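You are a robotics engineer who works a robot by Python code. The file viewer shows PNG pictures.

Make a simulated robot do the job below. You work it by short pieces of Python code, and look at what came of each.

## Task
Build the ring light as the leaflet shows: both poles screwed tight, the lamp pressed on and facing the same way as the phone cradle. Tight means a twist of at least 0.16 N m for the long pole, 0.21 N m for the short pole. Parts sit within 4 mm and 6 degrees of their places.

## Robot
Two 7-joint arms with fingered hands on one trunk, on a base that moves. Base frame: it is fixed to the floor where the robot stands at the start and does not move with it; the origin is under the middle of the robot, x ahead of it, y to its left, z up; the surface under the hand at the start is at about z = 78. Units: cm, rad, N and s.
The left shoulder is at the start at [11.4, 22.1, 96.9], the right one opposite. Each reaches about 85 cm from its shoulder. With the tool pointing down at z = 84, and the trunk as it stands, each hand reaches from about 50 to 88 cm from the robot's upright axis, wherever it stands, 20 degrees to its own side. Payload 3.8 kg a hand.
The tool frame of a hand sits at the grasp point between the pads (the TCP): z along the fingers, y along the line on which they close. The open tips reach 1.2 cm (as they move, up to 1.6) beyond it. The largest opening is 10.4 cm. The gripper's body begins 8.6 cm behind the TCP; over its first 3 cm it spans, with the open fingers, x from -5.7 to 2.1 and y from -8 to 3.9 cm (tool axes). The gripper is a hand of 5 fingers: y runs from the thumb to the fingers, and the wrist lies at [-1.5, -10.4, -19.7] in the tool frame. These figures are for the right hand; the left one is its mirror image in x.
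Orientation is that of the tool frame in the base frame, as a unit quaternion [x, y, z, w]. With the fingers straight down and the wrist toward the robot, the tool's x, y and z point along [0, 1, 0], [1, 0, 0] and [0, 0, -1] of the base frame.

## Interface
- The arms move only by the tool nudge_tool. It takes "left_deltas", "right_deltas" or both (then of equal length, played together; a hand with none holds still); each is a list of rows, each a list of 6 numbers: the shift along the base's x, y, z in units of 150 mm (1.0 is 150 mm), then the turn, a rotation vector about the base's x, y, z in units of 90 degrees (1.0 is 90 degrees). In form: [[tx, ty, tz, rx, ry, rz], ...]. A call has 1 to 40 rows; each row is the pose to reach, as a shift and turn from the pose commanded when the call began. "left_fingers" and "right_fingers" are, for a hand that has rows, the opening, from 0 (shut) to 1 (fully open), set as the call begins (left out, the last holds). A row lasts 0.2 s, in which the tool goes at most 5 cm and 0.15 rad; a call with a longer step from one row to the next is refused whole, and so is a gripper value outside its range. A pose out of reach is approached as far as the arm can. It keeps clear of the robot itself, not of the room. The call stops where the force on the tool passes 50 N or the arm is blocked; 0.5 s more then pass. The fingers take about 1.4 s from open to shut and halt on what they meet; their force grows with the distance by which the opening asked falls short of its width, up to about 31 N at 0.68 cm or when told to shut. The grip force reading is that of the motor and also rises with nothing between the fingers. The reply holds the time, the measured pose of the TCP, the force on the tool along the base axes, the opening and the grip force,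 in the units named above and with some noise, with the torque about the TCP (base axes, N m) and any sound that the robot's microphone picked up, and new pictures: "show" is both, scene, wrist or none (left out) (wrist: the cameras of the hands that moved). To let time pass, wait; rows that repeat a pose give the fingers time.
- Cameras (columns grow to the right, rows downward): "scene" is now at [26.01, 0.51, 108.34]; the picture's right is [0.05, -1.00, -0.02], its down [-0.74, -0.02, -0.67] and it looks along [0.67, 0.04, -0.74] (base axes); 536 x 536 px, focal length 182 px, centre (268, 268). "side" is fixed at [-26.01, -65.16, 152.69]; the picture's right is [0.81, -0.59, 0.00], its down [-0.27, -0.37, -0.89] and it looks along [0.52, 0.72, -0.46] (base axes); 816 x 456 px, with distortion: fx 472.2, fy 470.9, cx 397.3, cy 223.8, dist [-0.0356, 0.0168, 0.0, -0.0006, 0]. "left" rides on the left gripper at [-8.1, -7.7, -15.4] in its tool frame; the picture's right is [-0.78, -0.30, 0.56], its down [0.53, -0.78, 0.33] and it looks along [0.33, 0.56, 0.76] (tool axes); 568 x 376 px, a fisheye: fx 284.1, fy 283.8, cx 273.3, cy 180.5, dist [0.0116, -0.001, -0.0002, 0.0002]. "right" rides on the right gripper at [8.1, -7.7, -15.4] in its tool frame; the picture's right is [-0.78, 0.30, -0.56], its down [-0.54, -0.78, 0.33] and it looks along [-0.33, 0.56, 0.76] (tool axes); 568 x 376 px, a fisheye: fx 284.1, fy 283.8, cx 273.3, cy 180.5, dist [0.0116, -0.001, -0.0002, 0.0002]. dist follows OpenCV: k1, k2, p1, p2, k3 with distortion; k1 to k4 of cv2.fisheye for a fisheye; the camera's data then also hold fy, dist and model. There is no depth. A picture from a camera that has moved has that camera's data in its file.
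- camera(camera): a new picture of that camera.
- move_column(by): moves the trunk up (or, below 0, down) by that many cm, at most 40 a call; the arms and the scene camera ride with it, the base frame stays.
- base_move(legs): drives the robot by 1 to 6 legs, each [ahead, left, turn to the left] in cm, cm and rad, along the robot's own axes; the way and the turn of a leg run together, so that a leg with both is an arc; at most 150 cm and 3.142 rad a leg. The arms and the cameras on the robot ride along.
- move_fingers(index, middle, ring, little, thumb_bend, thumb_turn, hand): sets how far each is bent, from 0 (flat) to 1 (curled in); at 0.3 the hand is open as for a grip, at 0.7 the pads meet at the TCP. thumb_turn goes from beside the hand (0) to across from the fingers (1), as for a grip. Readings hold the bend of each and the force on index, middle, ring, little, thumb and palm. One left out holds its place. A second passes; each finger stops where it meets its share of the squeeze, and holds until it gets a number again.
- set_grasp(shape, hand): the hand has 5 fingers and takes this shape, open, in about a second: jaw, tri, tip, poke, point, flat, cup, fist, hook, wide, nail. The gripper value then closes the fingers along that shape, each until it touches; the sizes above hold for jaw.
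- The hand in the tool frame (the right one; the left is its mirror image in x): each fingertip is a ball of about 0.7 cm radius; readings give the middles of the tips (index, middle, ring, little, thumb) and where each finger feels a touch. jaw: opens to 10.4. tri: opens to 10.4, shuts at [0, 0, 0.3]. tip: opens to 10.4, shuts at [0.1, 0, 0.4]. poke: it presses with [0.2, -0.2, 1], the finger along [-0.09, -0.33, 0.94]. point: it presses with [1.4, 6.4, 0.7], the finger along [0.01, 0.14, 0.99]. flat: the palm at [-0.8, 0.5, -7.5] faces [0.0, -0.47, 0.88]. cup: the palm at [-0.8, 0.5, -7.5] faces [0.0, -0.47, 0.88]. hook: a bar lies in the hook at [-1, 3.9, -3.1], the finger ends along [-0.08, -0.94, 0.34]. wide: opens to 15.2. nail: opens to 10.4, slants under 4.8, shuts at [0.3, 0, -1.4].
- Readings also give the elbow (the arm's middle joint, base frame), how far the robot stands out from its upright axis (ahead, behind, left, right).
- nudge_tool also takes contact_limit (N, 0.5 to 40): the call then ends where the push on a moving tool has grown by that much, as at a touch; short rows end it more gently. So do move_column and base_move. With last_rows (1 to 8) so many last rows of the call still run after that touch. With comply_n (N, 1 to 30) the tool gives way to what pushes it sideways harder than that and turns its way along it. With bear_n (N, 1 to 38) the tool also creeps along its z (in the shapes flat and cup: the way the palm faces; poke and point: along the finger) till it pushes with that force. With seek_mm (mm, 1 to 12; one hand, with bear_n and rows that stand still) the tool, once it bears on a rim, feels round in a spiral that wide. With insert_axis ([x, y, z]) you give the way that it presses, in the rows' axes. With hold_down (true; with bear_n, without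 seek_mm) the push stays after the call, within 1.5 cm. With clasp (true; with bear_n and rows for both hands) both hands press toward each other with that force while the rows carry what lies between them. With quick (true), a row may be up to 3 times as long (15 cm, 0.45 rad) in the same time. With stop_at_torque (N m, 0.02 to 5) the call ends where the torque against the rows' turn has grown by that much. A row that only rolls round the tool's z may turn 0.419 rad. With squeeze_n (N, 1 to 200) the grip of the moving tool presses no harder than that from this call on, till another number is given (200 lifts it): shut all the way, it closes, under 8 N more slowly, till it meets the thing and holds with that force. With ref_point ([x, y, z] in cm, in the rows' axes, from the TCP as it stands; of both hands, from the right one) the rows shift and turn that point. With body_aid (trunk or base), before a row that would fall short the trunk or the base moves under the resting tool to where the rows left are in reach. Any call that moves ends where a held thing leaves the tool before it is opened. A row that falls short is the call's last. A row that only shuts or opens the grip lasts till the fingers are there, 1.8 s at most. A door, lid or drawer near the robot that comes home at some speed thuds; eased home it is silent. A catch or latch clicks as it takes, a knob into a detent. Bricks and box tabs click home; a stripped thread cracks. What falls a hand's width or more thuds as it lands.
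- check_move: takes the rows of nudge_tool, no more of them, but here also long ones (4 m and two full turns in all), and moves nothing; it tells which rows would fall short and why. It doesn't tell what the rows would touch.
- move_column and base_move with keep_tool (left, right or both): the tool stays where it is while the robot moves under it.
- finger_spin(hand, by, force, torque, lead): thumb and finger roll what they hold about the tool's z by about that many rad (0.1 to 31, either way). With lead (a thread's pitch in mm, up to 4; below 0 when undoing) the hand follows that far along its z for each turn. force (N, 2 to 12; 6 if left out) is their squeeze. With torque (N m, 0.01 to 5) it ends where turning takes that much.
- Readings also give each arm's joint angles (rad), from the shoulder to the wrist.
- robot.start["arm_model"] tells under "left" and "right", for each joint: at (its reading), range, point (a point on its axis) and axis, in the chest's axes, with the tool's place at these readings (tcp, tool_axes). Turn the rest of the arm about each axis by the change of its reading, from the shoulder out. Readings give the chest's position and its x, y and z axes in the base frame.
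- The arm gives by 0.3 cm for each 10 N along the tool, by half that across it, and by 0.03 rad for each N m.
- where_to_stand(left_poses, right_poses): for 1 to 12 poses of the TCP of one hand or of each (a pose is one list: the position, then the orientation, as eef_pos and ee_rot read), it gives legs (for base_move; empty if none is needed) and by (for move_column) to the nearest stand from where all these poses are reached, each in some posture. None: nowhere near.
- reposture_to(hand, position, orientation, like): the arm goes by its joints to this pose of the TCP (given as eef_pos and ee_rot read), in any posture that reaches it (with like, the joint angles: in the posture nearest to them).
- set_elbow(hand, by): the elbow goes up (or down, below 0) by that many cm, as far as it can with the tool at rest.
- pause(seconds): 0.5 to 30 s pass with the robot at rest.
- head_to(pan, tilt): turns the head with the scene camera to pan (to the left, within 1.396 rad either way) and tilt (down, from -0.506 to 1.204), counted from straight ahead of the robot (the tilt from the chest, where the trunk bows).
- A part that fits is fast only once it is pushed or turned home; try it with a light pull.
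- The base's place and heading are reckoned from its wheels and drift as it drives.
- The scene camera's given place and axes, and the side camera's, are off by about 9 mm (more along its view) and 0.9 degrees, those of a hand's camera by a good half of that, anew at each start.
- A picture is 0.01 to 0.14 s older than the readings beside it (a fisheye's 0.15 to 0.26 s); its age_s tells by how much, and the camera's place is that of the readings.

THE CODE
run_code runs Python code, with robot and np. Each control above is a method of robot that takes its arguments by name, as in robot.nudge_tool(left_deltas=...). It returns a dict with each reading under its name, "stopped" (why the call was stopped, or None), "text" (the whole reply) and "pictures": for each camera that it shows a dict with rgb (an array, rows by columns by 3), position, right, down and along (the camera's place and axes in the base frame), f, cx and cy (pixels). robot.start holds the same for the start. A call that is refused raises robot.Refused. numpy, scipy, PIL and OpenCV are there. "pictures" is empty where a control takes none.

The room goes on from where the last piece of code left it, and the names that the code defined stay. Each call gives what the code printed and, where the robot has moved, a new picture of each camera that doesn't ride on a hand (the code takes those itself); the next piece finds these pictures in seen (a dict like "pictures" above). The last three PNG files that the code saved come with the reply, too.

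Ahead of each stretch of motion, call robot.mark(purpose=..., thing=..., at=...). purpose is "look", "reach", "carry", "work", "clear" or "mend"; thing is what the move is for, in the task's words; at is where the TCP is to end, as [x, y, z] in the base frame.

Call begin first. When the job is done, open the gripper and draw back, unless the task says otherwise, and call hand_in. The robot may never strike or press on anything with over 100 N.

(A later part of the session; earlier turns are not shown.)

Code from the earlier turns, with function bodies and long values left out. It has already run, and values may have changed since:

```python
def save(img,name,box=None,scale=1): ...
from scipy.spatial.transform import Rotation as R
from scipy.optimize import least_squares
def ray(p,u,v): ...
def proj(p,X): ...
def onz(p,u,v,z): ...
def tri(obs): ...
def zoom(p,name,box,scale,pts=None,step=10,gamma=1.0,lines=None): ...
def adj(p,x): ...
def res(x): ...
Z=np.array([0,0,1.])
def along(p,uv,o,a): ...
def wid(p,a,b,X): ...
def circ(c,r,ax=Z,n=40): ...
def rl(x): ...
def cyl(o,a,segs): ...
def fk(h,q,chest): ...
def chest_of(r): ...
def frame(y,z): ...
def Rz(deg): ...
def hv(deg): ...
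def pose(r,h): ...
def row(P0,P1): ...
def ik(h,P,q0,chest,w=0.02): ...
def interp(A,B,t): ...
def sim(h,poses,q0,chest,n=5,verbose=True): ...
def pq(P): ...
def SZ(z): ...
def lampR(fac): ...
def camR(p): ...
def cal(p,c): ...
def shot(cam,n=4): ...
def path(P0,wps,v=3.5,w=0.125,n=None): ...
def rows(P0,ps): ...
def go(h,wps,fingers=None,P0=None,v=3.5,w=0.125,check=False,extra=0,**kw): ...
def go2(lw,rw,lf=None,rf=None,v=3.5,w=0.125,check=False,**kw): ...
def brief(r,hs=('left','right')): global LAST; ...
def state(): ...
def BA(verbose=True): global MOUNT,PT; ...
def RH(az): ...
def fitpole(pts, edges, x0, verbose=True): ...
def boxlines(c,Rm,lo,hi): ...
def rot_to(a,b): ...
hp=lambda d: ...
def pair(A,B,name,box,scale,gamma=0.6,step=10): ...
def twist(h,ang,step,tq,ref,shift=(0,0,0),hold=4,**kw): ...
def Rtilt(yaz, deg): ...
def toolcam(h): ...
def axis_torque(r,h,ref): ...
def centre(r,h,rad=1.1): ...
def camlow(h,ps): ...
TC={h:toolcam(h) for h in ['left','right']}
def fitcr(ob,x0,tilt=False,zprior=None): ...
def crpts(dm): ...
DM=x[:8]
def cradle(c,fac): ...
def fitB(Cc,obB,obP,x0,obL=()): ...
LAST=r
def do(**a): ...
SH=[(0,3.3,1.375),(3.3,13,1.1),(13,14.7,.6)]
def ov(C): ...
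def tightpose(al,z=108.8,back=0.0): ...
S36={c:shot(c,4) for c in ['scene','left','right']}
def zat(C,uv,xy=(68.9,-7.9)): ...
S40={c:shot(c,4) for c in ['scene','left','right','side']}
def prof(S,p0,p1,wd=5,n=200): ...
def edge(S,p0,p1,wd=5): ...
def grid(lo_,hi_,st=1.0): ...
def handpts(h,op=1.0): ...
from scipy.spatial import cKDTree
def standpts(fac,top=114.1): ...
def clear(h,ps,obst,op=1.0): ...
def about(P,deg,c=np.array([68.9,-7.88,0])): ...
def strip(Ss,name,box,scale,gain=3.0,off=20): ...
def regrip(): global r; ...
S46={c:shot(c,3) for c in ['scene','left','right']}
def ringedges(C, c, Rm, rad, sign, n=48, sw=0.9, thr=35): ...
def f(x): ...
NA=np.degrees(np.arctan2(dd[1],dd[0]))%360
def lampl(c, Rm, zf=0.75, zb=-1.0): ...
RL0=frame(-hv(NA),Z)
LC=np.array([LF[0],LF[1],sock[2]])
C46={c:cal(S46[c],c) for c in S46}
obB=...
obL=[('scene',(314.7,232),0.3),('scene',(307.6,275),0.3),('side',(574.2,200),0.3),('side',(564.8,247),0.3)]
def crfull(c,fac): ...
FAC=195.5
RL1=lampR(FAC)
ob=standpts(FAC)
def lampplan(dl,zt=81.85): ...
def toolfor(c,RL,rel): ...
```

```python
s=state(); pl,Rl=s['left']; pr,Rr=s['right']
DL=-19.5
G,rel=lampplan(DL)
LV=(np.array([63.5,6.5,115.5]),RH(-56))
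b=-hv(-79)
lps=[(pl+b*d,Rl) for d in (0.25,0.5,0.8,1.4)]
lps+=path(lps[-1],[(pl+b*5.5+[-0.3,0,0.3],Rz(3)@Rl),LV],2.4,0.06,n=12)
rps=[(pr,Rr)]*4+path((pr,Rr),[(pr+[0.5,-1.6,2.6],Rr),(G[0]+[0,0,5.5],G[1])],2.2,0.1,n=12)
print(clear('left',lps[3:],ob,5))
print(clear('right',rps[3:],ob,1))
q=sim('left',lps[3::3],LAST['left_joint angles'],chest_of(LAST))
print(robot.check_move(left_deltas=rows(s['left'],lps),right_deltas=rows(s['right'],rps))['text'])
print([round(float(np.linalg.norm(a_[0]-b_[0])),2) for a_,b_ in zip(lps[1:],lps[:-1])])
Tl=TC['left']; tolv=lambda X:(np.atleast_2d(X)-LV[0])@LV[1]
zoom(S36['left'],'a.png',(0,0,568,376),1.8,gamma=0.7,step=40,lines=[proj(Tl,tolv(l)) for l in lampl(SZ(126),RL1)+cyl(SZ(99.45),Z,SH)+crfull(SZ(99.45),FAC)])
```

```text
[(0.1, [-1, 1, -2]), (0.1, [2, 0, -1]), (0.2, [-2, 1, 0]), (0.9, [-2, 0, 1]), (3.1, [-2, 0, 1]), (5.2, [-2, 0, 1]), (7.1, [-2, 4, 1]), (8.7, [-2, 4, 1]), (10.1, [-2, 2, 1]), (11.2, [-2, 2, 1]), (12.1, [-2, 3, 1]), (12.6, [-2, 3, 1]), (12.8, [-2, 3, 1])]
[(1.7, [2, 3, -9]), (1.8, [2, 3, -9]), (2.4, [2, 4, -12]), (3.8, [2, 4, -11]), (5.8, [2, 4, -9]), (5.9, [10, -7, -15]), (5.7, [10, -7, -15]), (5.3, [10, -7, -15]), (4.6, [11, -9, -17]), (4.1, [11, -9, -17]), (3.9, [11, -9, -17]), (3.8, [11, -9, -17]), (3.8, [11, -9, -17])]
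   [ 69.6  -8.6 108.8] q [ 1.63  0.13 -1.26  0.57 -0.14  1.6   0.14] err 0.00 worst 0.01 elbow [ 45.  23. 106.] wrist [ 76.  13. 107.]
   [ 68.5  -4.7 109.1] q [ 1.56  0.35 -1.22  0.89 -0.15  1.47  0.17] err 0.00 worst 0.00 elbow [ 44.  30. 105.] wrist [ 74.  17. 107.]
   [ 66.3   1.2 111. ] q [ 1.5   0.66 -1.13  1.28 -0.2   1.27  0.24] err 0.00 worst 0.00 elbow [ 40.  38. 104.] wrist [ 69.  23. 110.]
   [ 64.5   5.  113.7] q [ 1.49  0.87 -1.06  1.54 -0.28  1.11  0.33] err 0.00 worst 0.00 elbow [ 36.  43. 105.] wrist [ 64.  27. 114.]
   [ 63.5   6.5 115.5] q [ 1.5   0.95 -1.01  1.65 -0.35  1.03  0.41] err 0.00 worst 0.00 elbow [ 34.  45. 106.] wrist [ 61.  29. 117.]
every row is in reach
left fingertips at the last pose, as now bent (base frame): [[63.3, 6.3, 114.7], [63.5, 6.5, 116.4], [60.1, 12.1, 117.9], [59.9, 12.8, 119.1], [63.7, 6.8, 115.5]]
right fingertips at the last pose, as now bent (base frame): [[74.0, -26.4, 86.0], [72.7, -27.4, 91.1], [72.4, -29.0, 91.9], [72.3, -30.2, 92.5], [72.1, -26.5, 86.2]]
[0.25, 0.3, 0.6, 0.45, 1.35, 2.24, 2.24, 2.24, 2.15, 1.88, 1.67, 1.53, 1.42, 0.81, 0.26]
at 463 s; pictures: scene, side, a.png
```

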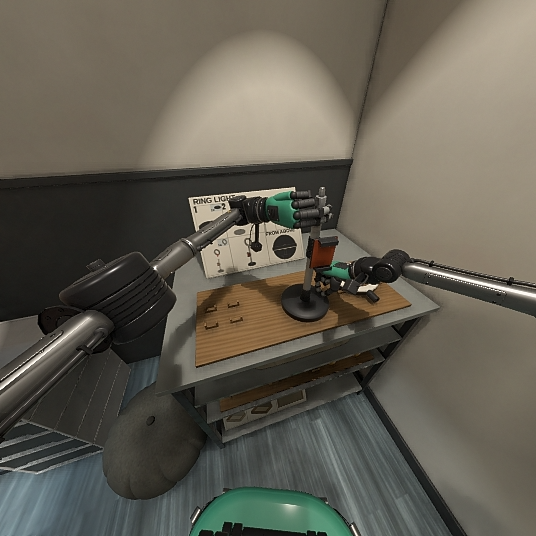

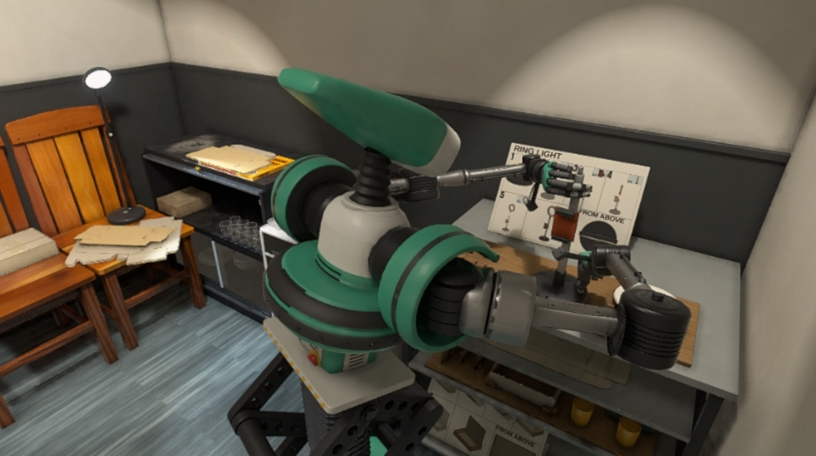

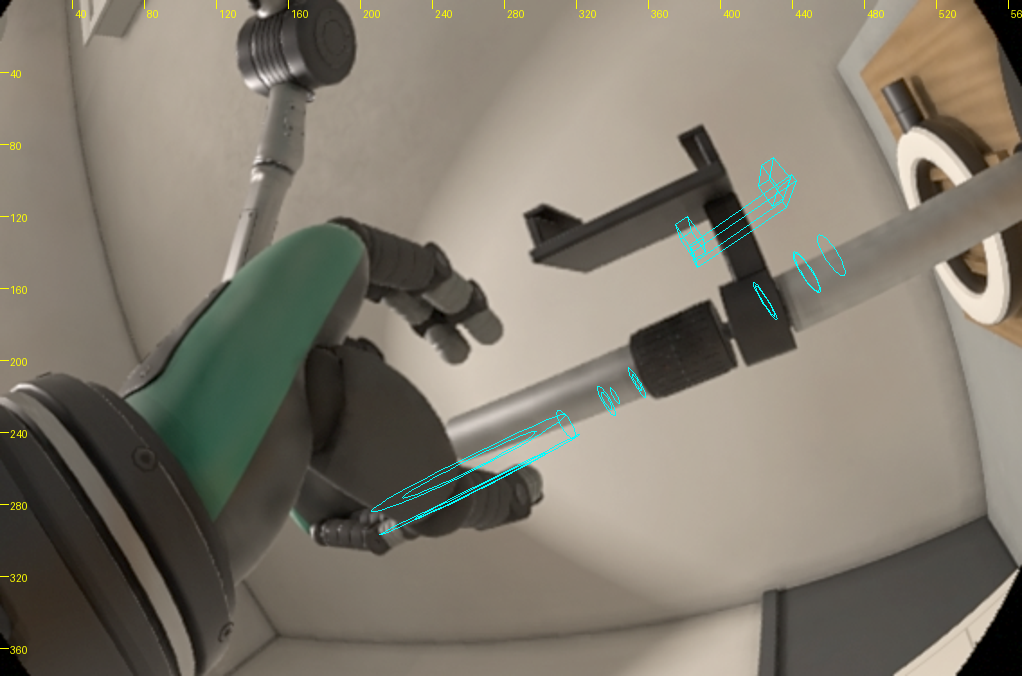

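```python
LV=(np.array([63.5,6.5,117.5]),RH(-56))
fine=path((pl,Rl),[(pl+b*3,Rl),(pl+b*6.5+[-0.4,0,0.5],Rz(3)@Rl),LV],2.4,0.06,n=600)
cl=np.concatenate([[0],np.cumsum([np.linalg.norm(a_[0]-b_[0]) for a_,b_ in zip(fine[1:],fine[:-1])])])
steps=np.array([0.25,0.25,0.3,0.6,1.0,1.6,2.1,2.4,2.5,2.5,2.4,2.1,1.7,1.2,0.7,0.3]); steps[5:]*=(cl[-1]-steps[:5].sum())/steps[5:].sum()
lps=[fine[min(599,np.searchsorted(cl,d))] for d in np.cumsum(steps)]; lps[-1]=LV
robot.mark(purpose='reach',thing='lamp',at=[float(x) for x in rps[-1][0]])
r=do(left_deltas=rows(s['left'],lps),right_deltas=rows(s['right'],rps),left_fingers=0.5)
if r is not None and r['stopped'] is None:
    r=robot.set_grasp(shape='tri',hand='right'); brief(r,('right',)); print(r['right_fingertips'])
S47={c:shot(c,4) for c in ['scene','left','right','side']}; C47={c:cal(S47[c],c) for c in S47}
zoom(S47['right'],'a.png',(0,0,568,376),2,gamma=0.7,step=40,lines=[proj(C47['right'],l) for l in lampl(LC,RL0,0.75,-0.8)])
zoom(S47['left'],'b.png',(300,80,500,280),5,gamma=0.7,step=20,lines=[proj(C47['left'],l) for l in cyl(SZ(99.45),Z,SH)+crfull(SZ(99.45),FAC)])
```

```text
t 467.7 stopped None
left [63.43, 6.61, 117.46] [0.629, -0.331, 0.619, 0.334] F [-0.6, 0.4, -0.4] T [-0.02, 0.04, 0.02] gap 5.23 grip 0.0 
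   ff [0.0, 0.1, 0.0, 0.0, 0.1, 0.0] q [1.562, 0.958, -1.035, 1.641, -0.335, 1.038, 0.45] elbow [34.67, 44.91, 107.62]
right [73.01, -26.44, 86.43] [0.704, 0.711, -0.003, 0.001] F [-0.9, 0.8, 0.0] T [-0.01, 0.0, 0.01] gap 0.65 grip 0.1 
   ff [0.0, 0.0, 0.0, 0.1, 0.0, 0.1] q [1.81, 0.976, -1.726, 1.602, 1.148, -0.951, 0.782] elbow [34.59, -44.59, 110.19]
   + left joints allow a turn about the tool's z of : [3.142, -2.618]
   + right joints allow a turn about the tool's z of : [2.094, -1.571]
t 468.6 stopped None
right [73.01, -26.45, 86.41] [0.704, 0.711, -0.002, 0.0] F [0.1, -1.4, 0.1] T [0.01, -0.01, 0.0] gap 9.41 grip 0.1 
   ff [0.1, 0.1, 0.0, 0.0, 0.0, 0.0] q [1.81, 0.976, -1.726, 1.6, 1.148, -0.951, 0.78] elbow [34.59, -44.59, 110.19]
[[0.8, 5.69, 0.26], [-0.84, 5.26, 0.41], [-2.52, -0.69, -5.59], [-3.69, -0.87, -6.11], [-0.06, -5.82, 0.15]]
at 477 s; pictures: scene, side, a.png, b.png
```

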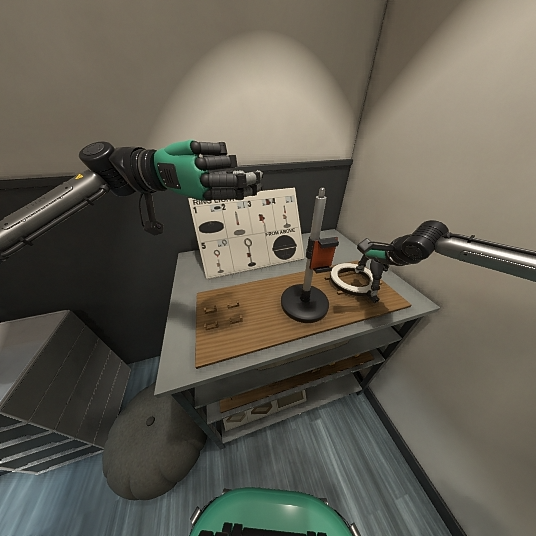

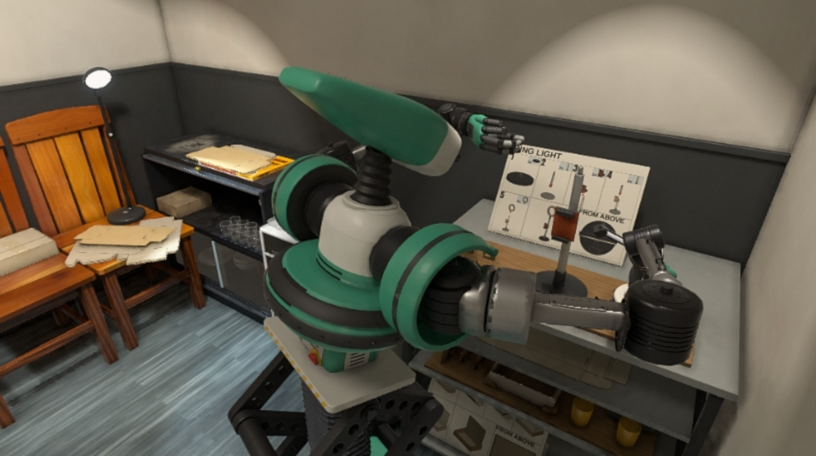

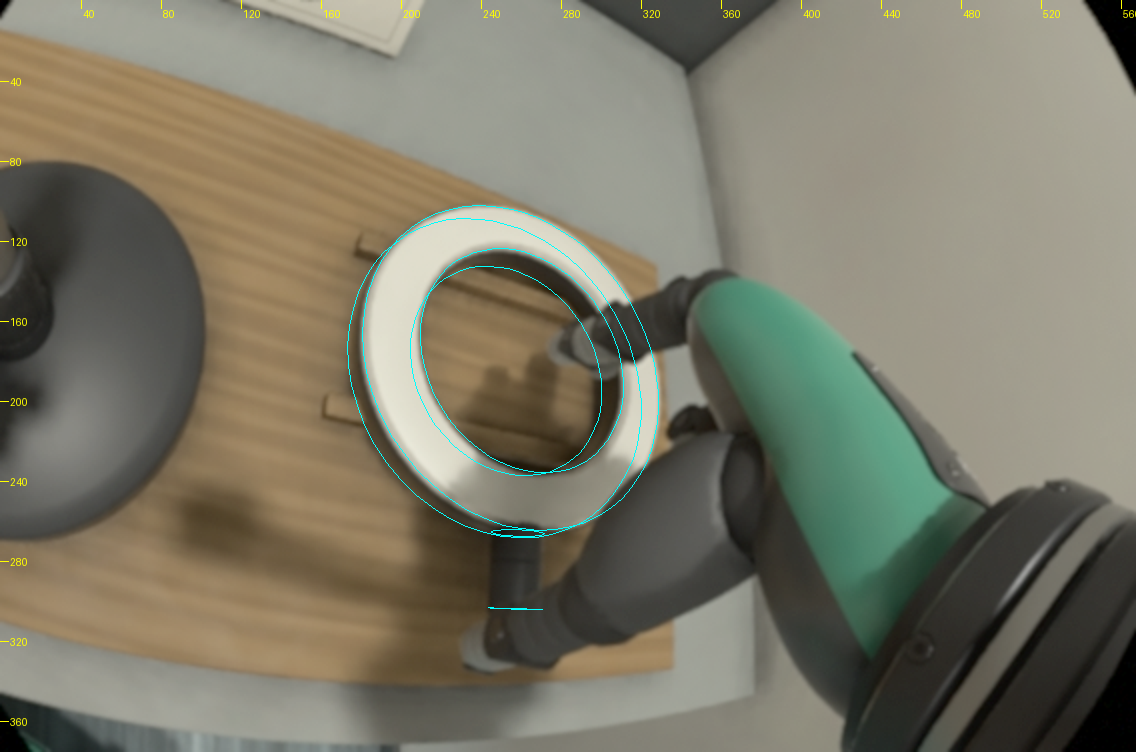

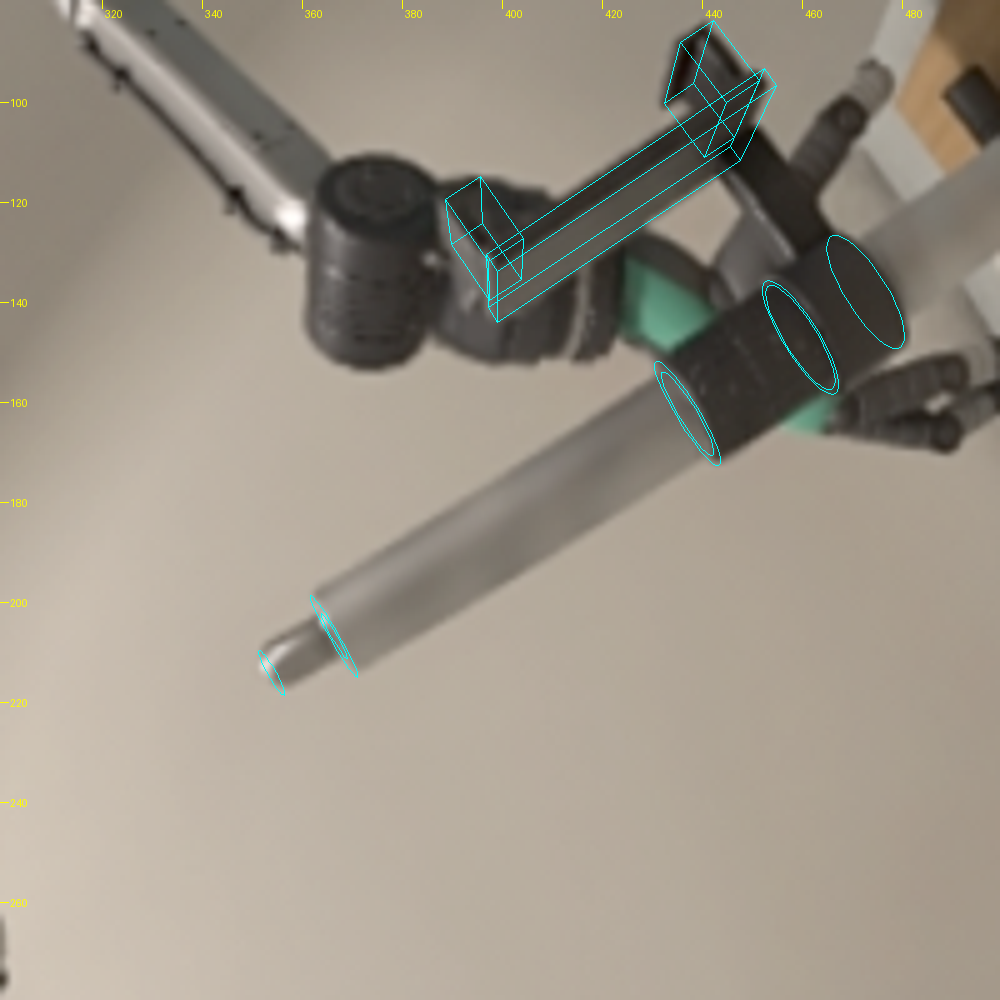

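```python
C=C47['right']
eo,ei=ringedges(C,LC+[0,0,0.75],np.eye(3),7.92,1,72,0.7),ringedges(C,LC+[0,0,0.75],np.eye(3),5.45,-1,72,0.7)
def f(x): return np.array([(np.linalg.norm(onz(C,*uv,x[2])[:2]-x[:2])-rad)/0.1 for e,rad in ((eo,7.92),(ei,5.45)) for uv in e])
s2=least_squares(f,LC+[0,0,0.75],loss='cauchy'); print(s2.x,len(eo),len(ei),np.median(np.abs(s2.fun)))
zoom(S47['right'],'a.png',(150,90,340,330),4,gamma=0.6,step=20,pts=np.concatenate([eo,ei]))
zoom(S47['scene'],'b.png',(295,228,345,280),17,gamma=0.7,step=5)
zoom(S47['side'],'c.png',(545,195,590,250),16,gamma=0.7,step=5)
```

```text
[ 79.728 -26.186  82.088] 49 49 0.5472114307199982
at 477 s; pictures: a.png, b.png, c.png
```

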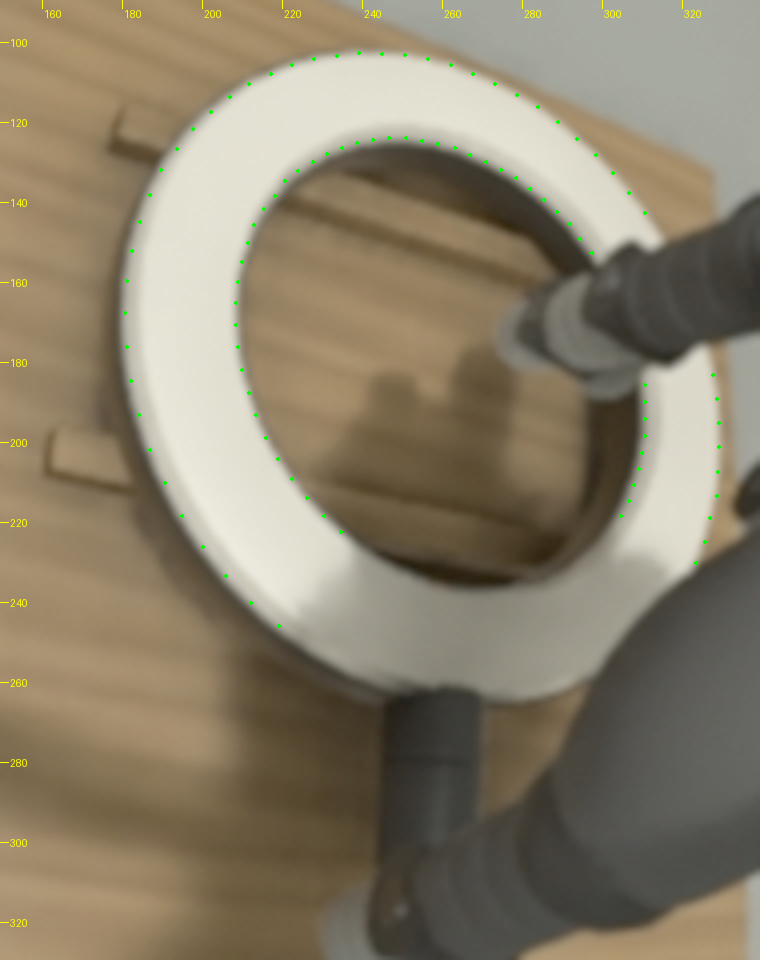

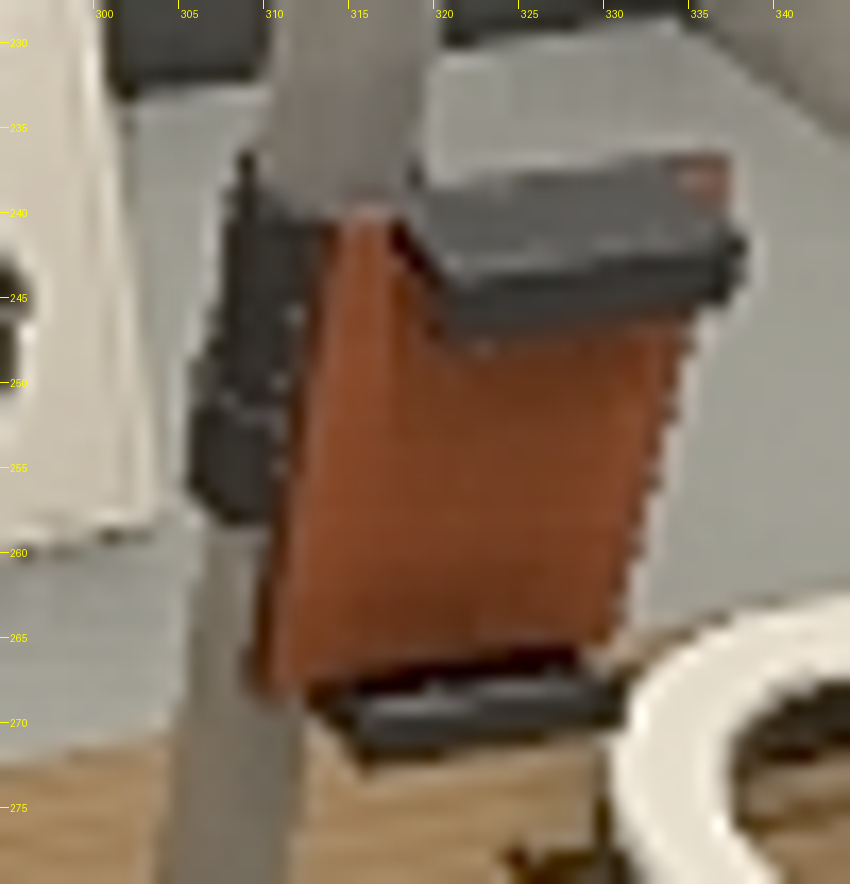

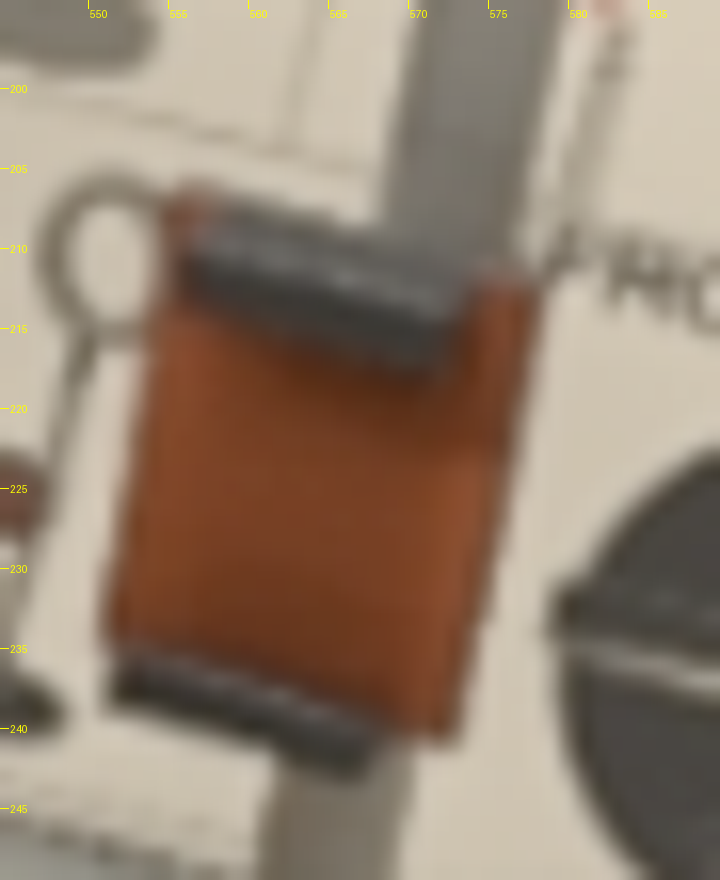

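```python
LC=np.array([79.78,-26.19,81.25])
G,rel=lampplan(DL,81.75)
robot.mark(purpose='reach',thing='lamp',at=[float(x) for x in G[0]])
s=state()
ps=[interp(s['right'],(np.array([G[0][0],G[0][1],s['right'][0][2]]),G[1]),min(1,t*2.5)) for t in np.linspace(0.1,1,10)]
ps=[(p+[0,0,(G[0][2]-s['right'][0][2])*t],Rm) for (p,Rm),t in zip(ps,np.linspace(0.1,1,10))]
r=do(right_deltas=rows(s['right'],ps),right_fingers=0.42,contact_limit=3)
print(r['right_fingertips'])
S48={c:shot(c,3) for c in ['scene','right']}; C48={c:cal(S48[c],c) for c in S48}
zoom(S48['right'],'a.png',(160,60,400,340),3.5,gamma=0.6,step=20)
zoom(S48['scene'],'b.png',(320,245,400,310),11,gamma=0.7,step=10)
```

```text
t 480.4 stopped None
right [73.1, -26.21, 81.64] [0.705, 0.709, -0.001, -0.002] F [-0.9, -0.1, -0.3] T [-0.02, -0.02, -0.01] gap 4.4 grip 0.0 
   ff [0.1, 0.1, 0.1, 0.0, 0.1, 0.0] q [1.721, 0.949, -1.74, 1.567, 1.073, -0.873, 0.834] elbow [35.2, -44.17, 108.45]
   + right joints allow a turn about the tool's z of : [2.094, -1.571]
[[0.91, 2.8, 0.34], [-0.9, 2.88, 0.36], [-2.52, -0.69, -5.59], [-3.62, -0.79, -6.1], [-0.03, -3.0, 0.3]]
at 480 s; pictures: scene, side, a.png, b.png
```

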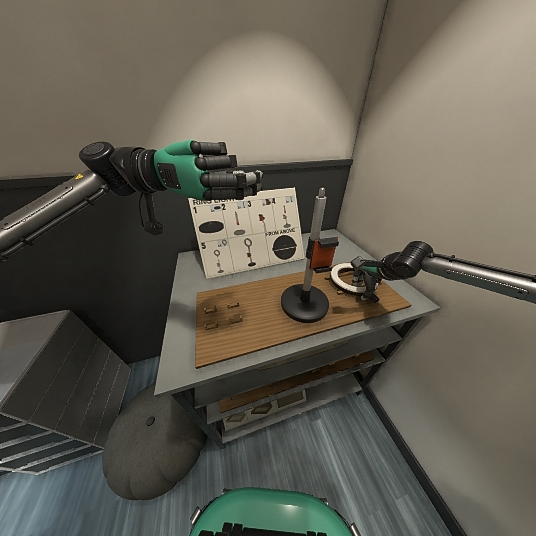

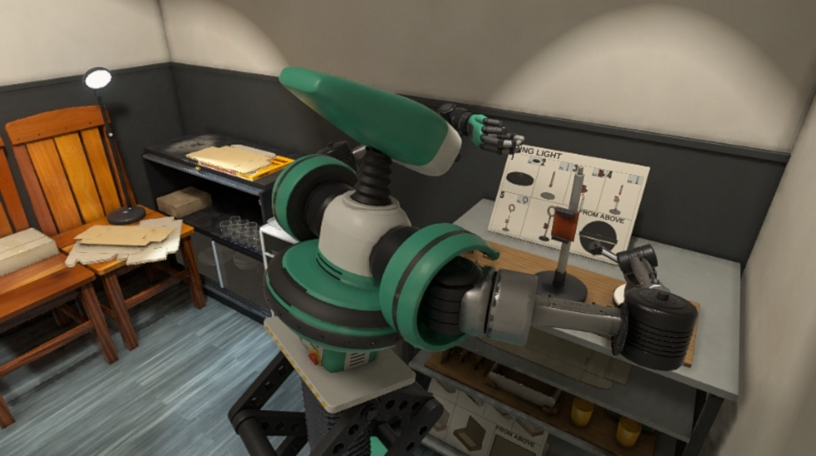

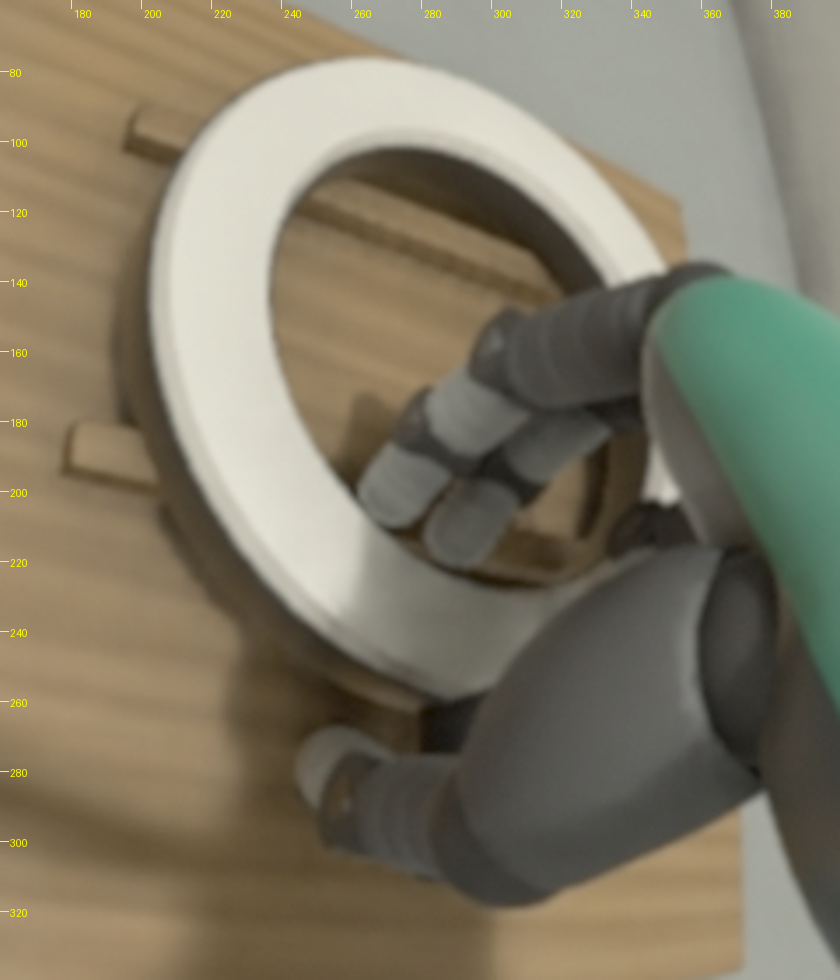

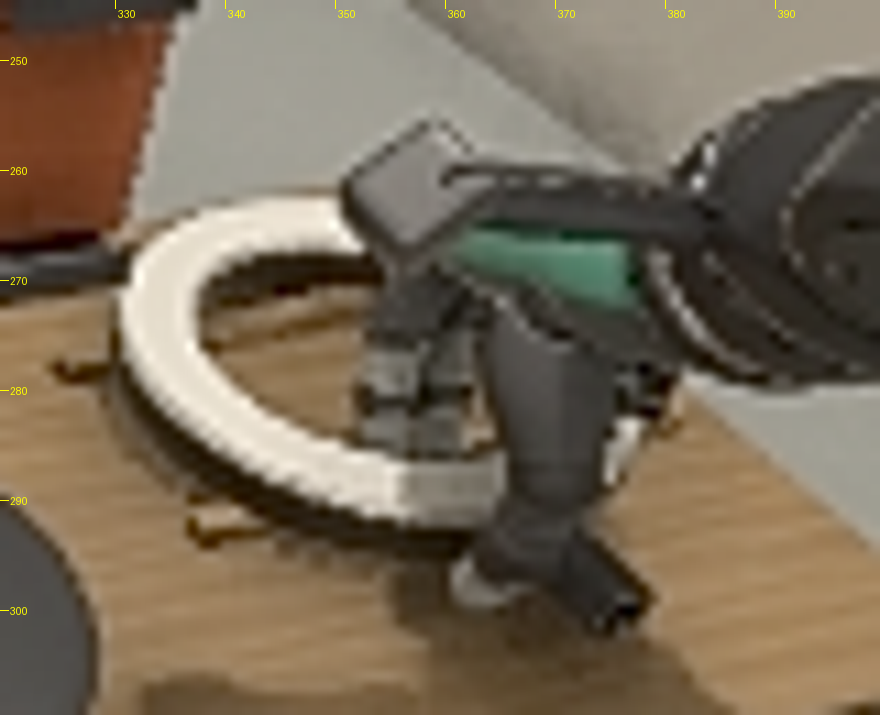

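```python
r=do(right_deltas=[[0,0,0,0,0,0]]*2,right_fingers=0.0,squeeze_n=30)
print(r['right_fingertips'])
S49={c:shot(c,3) for c in ['scene','right']}; C49={c:cal(S49[c],c) for c in S49}
pair(S48['right'],S49['right'],'a.png',(180,60,400,340),3,step=20)
```

```text
t 482.5 stopped None
right [73.05, -26.26, 81.6] [0.706, 0.709, -0.001, -0.001] F [-0.4, -0.3, -0.1] T [0.0, 0.0, -0.04] gap 2.19 grip 21.1 
   ff [10.9, 7.2, 0.0, 0.0, 17.4, 0.0] q [1.719, 0.951, -1.74, 1.569, 1.07, -0.871, 0.836] elbow [35.11, -44.08, 108.31]
   + left_mean force : [-0.08, -0.06, 0.17]
   + right_mean force : [-0.01, -0.05, -0.05]
   + right_touch : [[0.98, 1.3, 0.45], [-1.03, 1.41, 0.28], None, None, [0.14, -1.24, 0.26]]
   + right joints allow a turn about the tool's z of : [2.094, -1.571]
[[0.93, 1.7, 0.44], [-0.92, 1.87, 0.29], [-2.51, -0.71, -6.18], [-3.52, -0.72, -6.74], [0.06, -1.65, 0.21]]
at 483 s; pictures: scene, side, a.png
```

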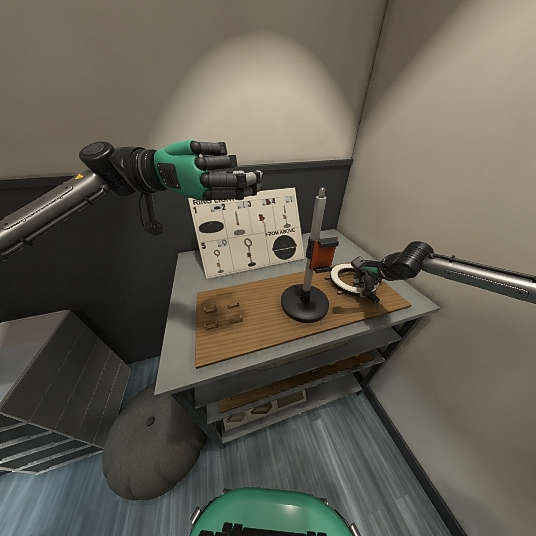

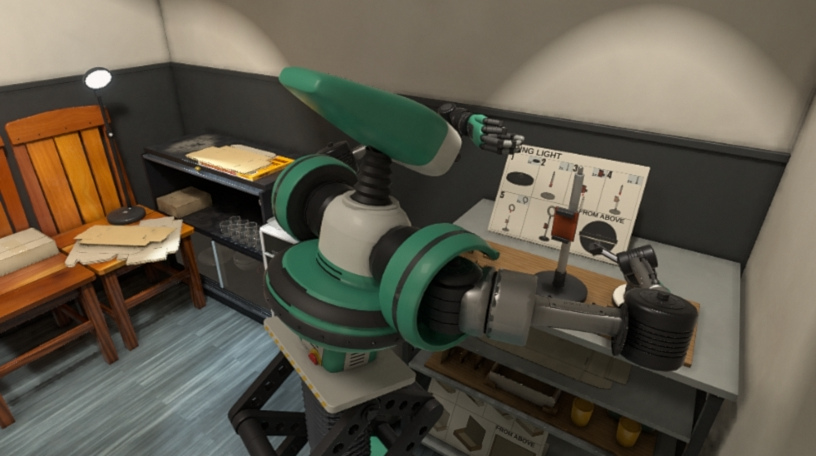

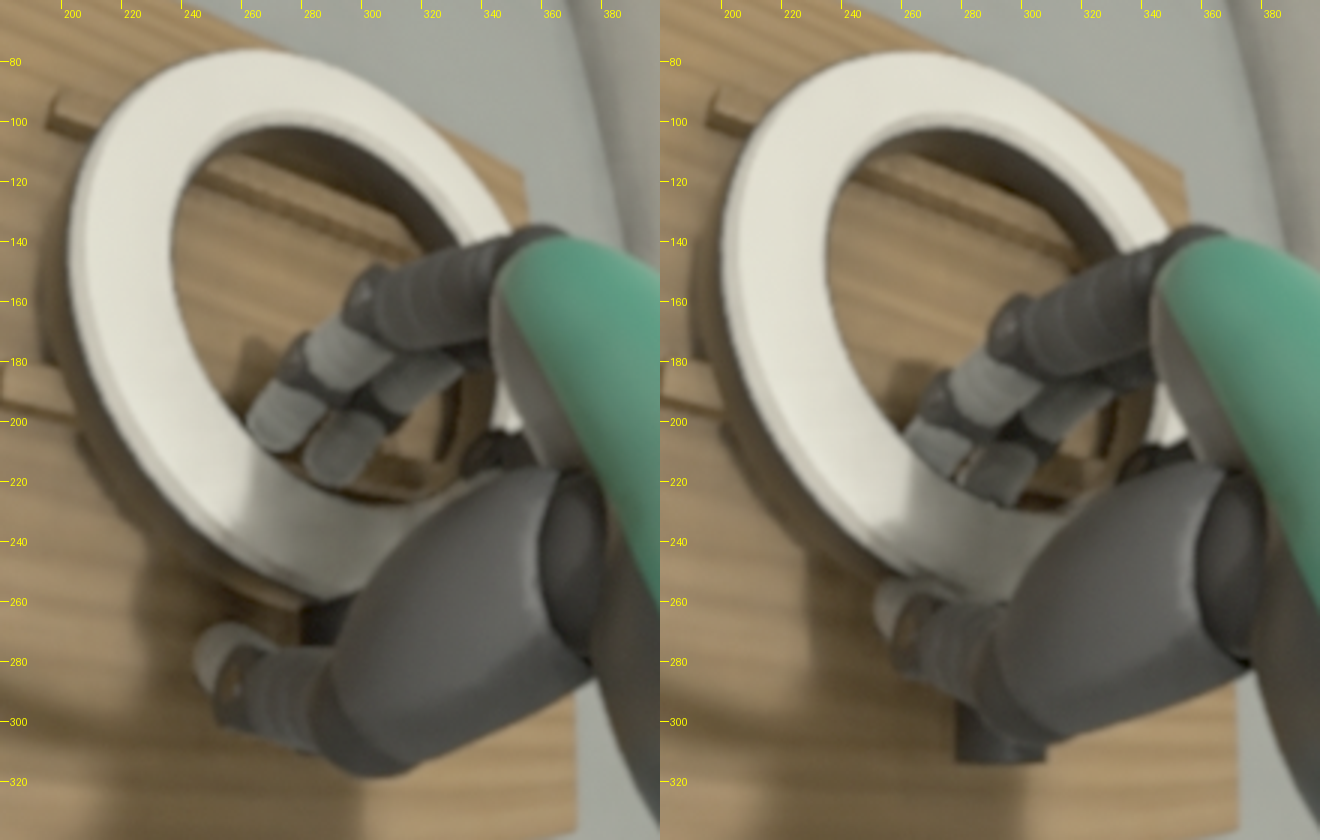

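```python
s=state(); pr,Rr=s['right']
def lampfit(Cs,rel0,sockobs=(),edgeobs=(),verbose=True):
    # Cs: cameras (in one frame) whose white-ring edges are used; rel0=(centre,R)
    c0,R0=rel0
    E=[(C,ringedges(C,c0+0.75*R0[:,2],R0,7.92,1,72,0.7),ringedges(C,c0+0.75*R0[:,2],R0,5.45,-1,72,0.7)) for C in Cs]
    def mk(x): return c0+x[:3],R.from_rotvec(x[3:6]).as_matrix()@R0
    def f(x):
        c,Rm=mk(x); n=Rm[:,2]; cf=c+0.75*n; r=[]
        for C,eo,ei in E:
            for e,rad in ((eo,7.92),(ei,5.45)):
                for uv in e:
                    o_,d=ray(C,*uv); P=o_+d*((cf-o_)@n)/(d@n); r.append((np.linalg.norm(P-cf)-rad)/0.1)
        for C,uv,sg in sockobs: r+=list((proj(C,c-11.3*Rm[:,1])[0]-uv)/sg)
        r+=list(x[3:6]/0.2)
        return np.array(r)
    s_=least_squares(f,np.zeros(6),loss='soft_l1')
    if verbose: print('n',[(len(e[1]),len(e[2])) for e in E],'med',np.median(np.abs(s_.fun)),'dx',s_.x[:3],'drot deg',np.degrees(s_.x[3:]))
    return mk(s_.x)
TCi=lambda S,h='right':dict(TC[h],rgb=S['rgb'])
rel=(Rr.T@(LC-pr),Rr.T@RL0)
rel49=lampfit([TCi(S49['right'])],rel,[(TC['right'],(293.3,313.5),0.5)]); print(rel49, rel49[0]-11.3*rel49[1][:,1])
robot.mark(purpose='carry',thing='lamp',at=[67.7,-5.8,119.8])
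r=go('right',[(pr+[0,0,3],Rr)],v=1.2,extra=1)
print(r['right_fingertips'])
S50={c:shot(c,3) for c in ['scene','right']}
rel50=lampfit([TCi(S50['right'])],rel49,[]); print(rel50)
pair(S49['right'],S50['right'],'a.png',(180,60,400,340),3,step=20)
```

```text
n [(40, 39)] med 0.49349762170264544 dx [ 0.032 -0.303  0.158] drot deg [-1.184 -0.466 -0.512]
(array([0.073, 6.429, 0.489]), array([[-0.939,  0.344,  0.008],
       [ 0.344,  0.939, -0.024],
       [-0.016, -0.019, -1.   ]])) [-3.817 -4.179  0.707]
t 483.9 stopped None
right [73.05, -26.21, 84.73] [0.706, 0.709, -0.001, -0.003] F [0.0, 0.0, -1.5] T [-0.01, 0.1, 0.0] gap 1.96 grip 29.9 
   ff [15.8, 12.0, 0.0, 0.0, 27.7, 0.0] q [1.777, 0.965, -1.733, 1.592, 1.122, -0.922, 0.805] elbow [34.86, -44.39, 109.72]
   + right_touch : [[1.02, 1.35, 0.42], [-1.02, 1.5, 0.36], None, None, [0.07, -1.17, 0.21]]
   + right joints allow a turn about the tool's z of : [2.094, -1.571]
[[0.93, 1.7, 0.44], [-0.92, 1.87, 0.29], [-2.5, -0.41, -6.62], [-3.68, -0.69, -7.03], [0.05, -1.55, 0.17]]
n [(32, 42)] med 0.3425530676735544 dx [-0.054  0.286  0.49 ] drot deg [ 1.537 -0.868  0.033]
(array([0.019, 6.715, 0.979]), array([[-0.939,  0.344,  0.023],
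       [ 0.344,  0.939,  0.003],
       [-0.021,  0.011, -1.   ]]))
at 484 s; pictures: scene, side, a.png
```

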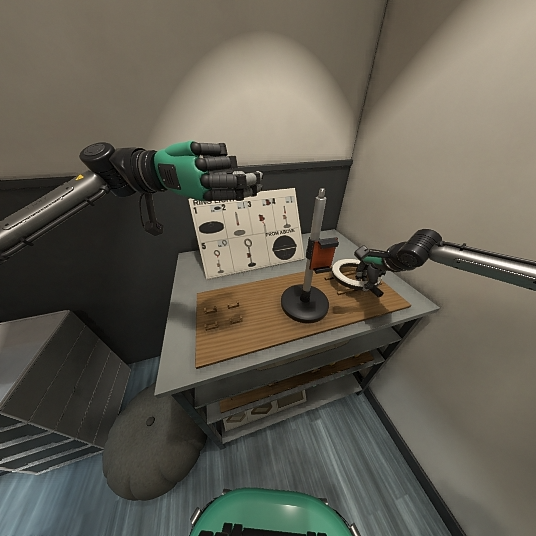

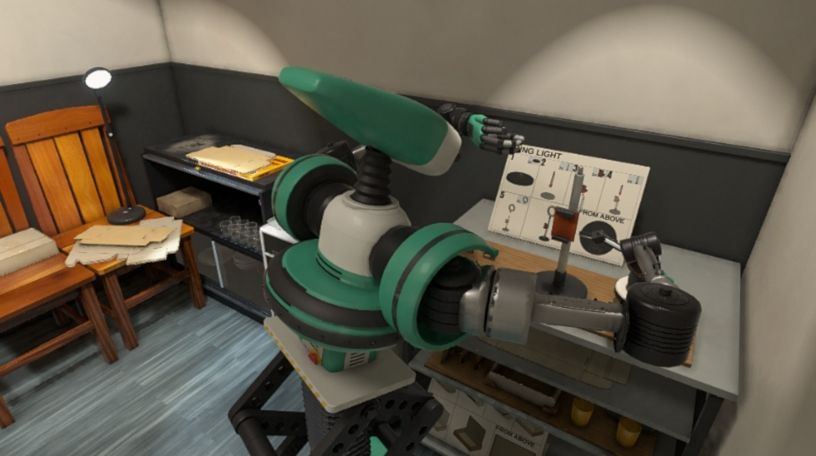

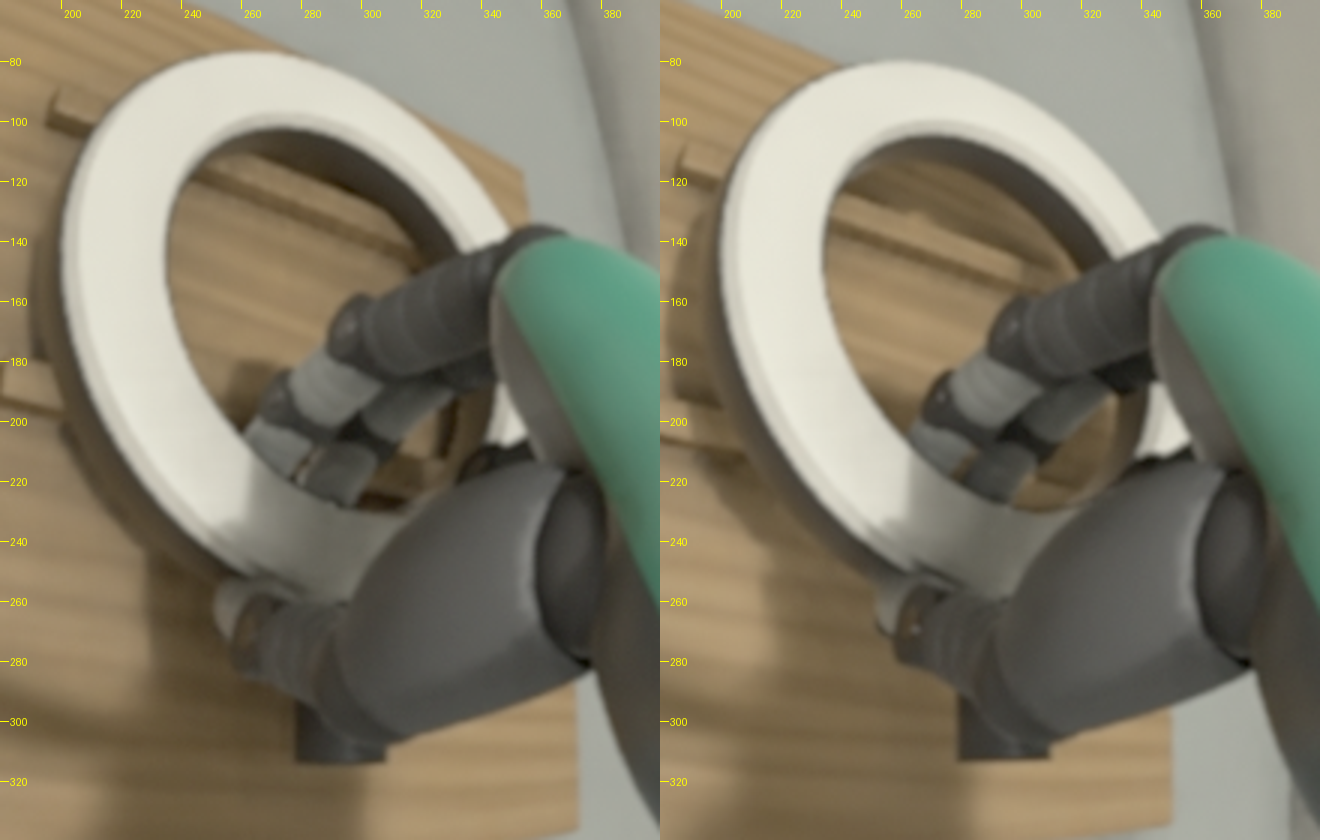

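```python
s=state(); pr,Rr=s['right']
FAC=195.8; RL1=lampR(FAC); ob=standpts(FAC,114.2)
relc=(np.array([0.05,6.65,0.7]),R.from_rotvec([np.radians(2),0,0]).as_matrix()@rel[1]); print(relc[0]-11.3*relc[1][:,1])
F1=toolfor(SZ(115.2+11.3),RL1,relc)
Ri=lambda t:interp((pr,Rr),F1,t)[1]
wps=[(np.array([71.5,-26,94]),Ri(0.22)),(np.array([68.5,-22.5,110]),Ri(0.68)),(F1[0]+[0,-5.5,0.3],Ri(0.95)),F1]
ps=path(s['right'],wps,3.2,0.11); print(len(ps))
Lpts=np.concatenate(lampl(*relc)); Tn=cKDTree(ob); Lh=handpts('left',5.2)@s['left'][1].T+s['left'][0]; Tl_=cKDTree(Lh)
for P,c1,c2 in zip(ps,clear('right',ps,ob,2.2),clear('right',ps,Lh,2.2)):
    X=Lpts@P[1].T+P[0]; print(np.round(P[0],1),c1,c2[0],'lamp-stand %.1f lamp-left %.1f low %.1f'%(Tn.query(X)[0].min(),Tl_.query(X)[0].min(),X[:,2].min()))
q=sim('right',wps,LAST['right_joint angles'],chest_of(LAST))
print(robot.check_move(right_deltas=rows(s['right'],ps))['text'])
```

```text
[-3.744 -3.989  0.359]
19
[ 73.  -26.2  85.3] (3.9, [11, -9, -17]) 23.8 lamp-stand 12.0 lamp-left 40.7 low 83.6
[ 72.7 -26.2  87.1] (4.6, [11, -9, -17]) 23.1 lamp-stand 11.8 lamp-left 39.0 low 85.3
[ 72.2 -26.1  90.1] (5.4, [11, -9, -17]) 22.3 lamp-stand 11.6 lamp-left 36.4 low 87.7
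[ 71.7 -26.   92.9] (6.4, [10, -7, -15]) 21.9 lamp-stand 11.3 lamp-left 33.9 low 90.0
[ 71.2 -25.9  95.6] (7.8, [10, -7, -15]) 21.9 lamp-stand 10.7 lamp-left 31.6 low 92.3
[ 70.7 -25.7  98.1] (9.3, [10, -7, -15]) 22.0 lamp-stand 10.1 lamp-left 29.5 low 94.4
[ 70.2 -25.3 100.4] (10.8, [10, -7, -15]) 22.3 lamp-stand 9.6 lamp-left 27.6 low 96.3
[ 69.7 -24.8 102.7] (10.8, [2, -4, -2]) 22.3 lamp-stand 9.0 lamp-left 25.8 low 98.3
[ 69.2 -24.2 104.9] (10.2, [2, -4, -2]) 22.2 lamp-stand 8.5 lamp-left 24.3 low 100.3
[ 68.8 -23.5 107.3] (9.4, [2, -4, -2]) 21.9 lamp-stand 7.9 lamp-left 22.8 low 102.4
[ 68.5 -22.6 109.7] (8.8, [2, -4, -2]) 21.4 lamp-stand 6.9 lamp-left 21.6 low 104.7
[ 68.3 -21.2 112.5] (8.6, [2, -4, -2]) 20.3 lamp-stand 6.2 lamp-left 20.2 low 107.4
[ 68.1 -19.4 115.1] (8.1, [2, -3, 1]) 18.7 lamp-stand 5.8 lamp-left 18.4 low 110.0
[ 68.  -17.2 117.5] (6.0, [2, -3, 1]) 16.8 lamp-stand 5.7 lamp-left 16.6 low 112.4
[ 67.9 -14.7 119.4] (4.7, [2, -3, 1]) 14.5 lamp-stand 5.7 lamp-left 14.7 low 114.4
[ 67.8 -11.7 120.5] (4.3, [0, -3, 1]) 11.7 lamp-stand 4.0 lamp-left 12.5 low 115.5
[ 67.8  -8.5 120.4] (2.9, [-2, -4, -2]) 8.9 lamp-stand 1.6 lamp-left 10.0 low 115.5
[ 67.8  -6.5 120.3] (1.9, [-4, -4, -2]) 7.3 lamp-stand 1.4 lamp-left 8.4 low 115.4
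[ 67.8  -5.9 120.2] (1.6, [-4, -4, -2]) 6.6 lamp-stand 1.3 lamp-left 7.9 low 115.3
   [ 71.5 -26.   94. ] q [ 1.4   1.2  -1.17  1.94  0.8  -0.9   0.97] err 0.00 worst 0.00 elbow [ 28. -48. 106.] wrist [ 55. -29. 109.]
   [ 68.5 -22.5 110. ] q [ 1.    1.34 -0.76  2.29 -0.13 -0.78  1.78] err 0.00 worst 0.00 elbow [ 24. -50. 105.] wrist [ 47. -27. 110.]
   [ 67.8 -11.4 120.5] q [ 0.87  0.6  -0.58  2.23 -0.66 -0.87  1.54] err 0.00 worst 0.00 elbow [ 33. -37.  92.] wrist [ 48. -15. 111.]
   [ 67.8  -5.9 120.2] q [ 0.84  0.36 -0.64  2.13 -0.93 -0.82  1.55] err 0.00 worst 0.00 elbow [ 34. -31.  89.] wrist [ 49.  -9. 109.]
every row is in reach
right fingertips at the last pose, as now bent (base frame): [[68.2, -5.6, 122.1], [68.6, -7.3, 121.7], [62.2, -9.8, 118.8], [62.1, -10.9, 118.2], [68.0, -5.4, 118.7]]
at 484 s; pictures: scene, side
```

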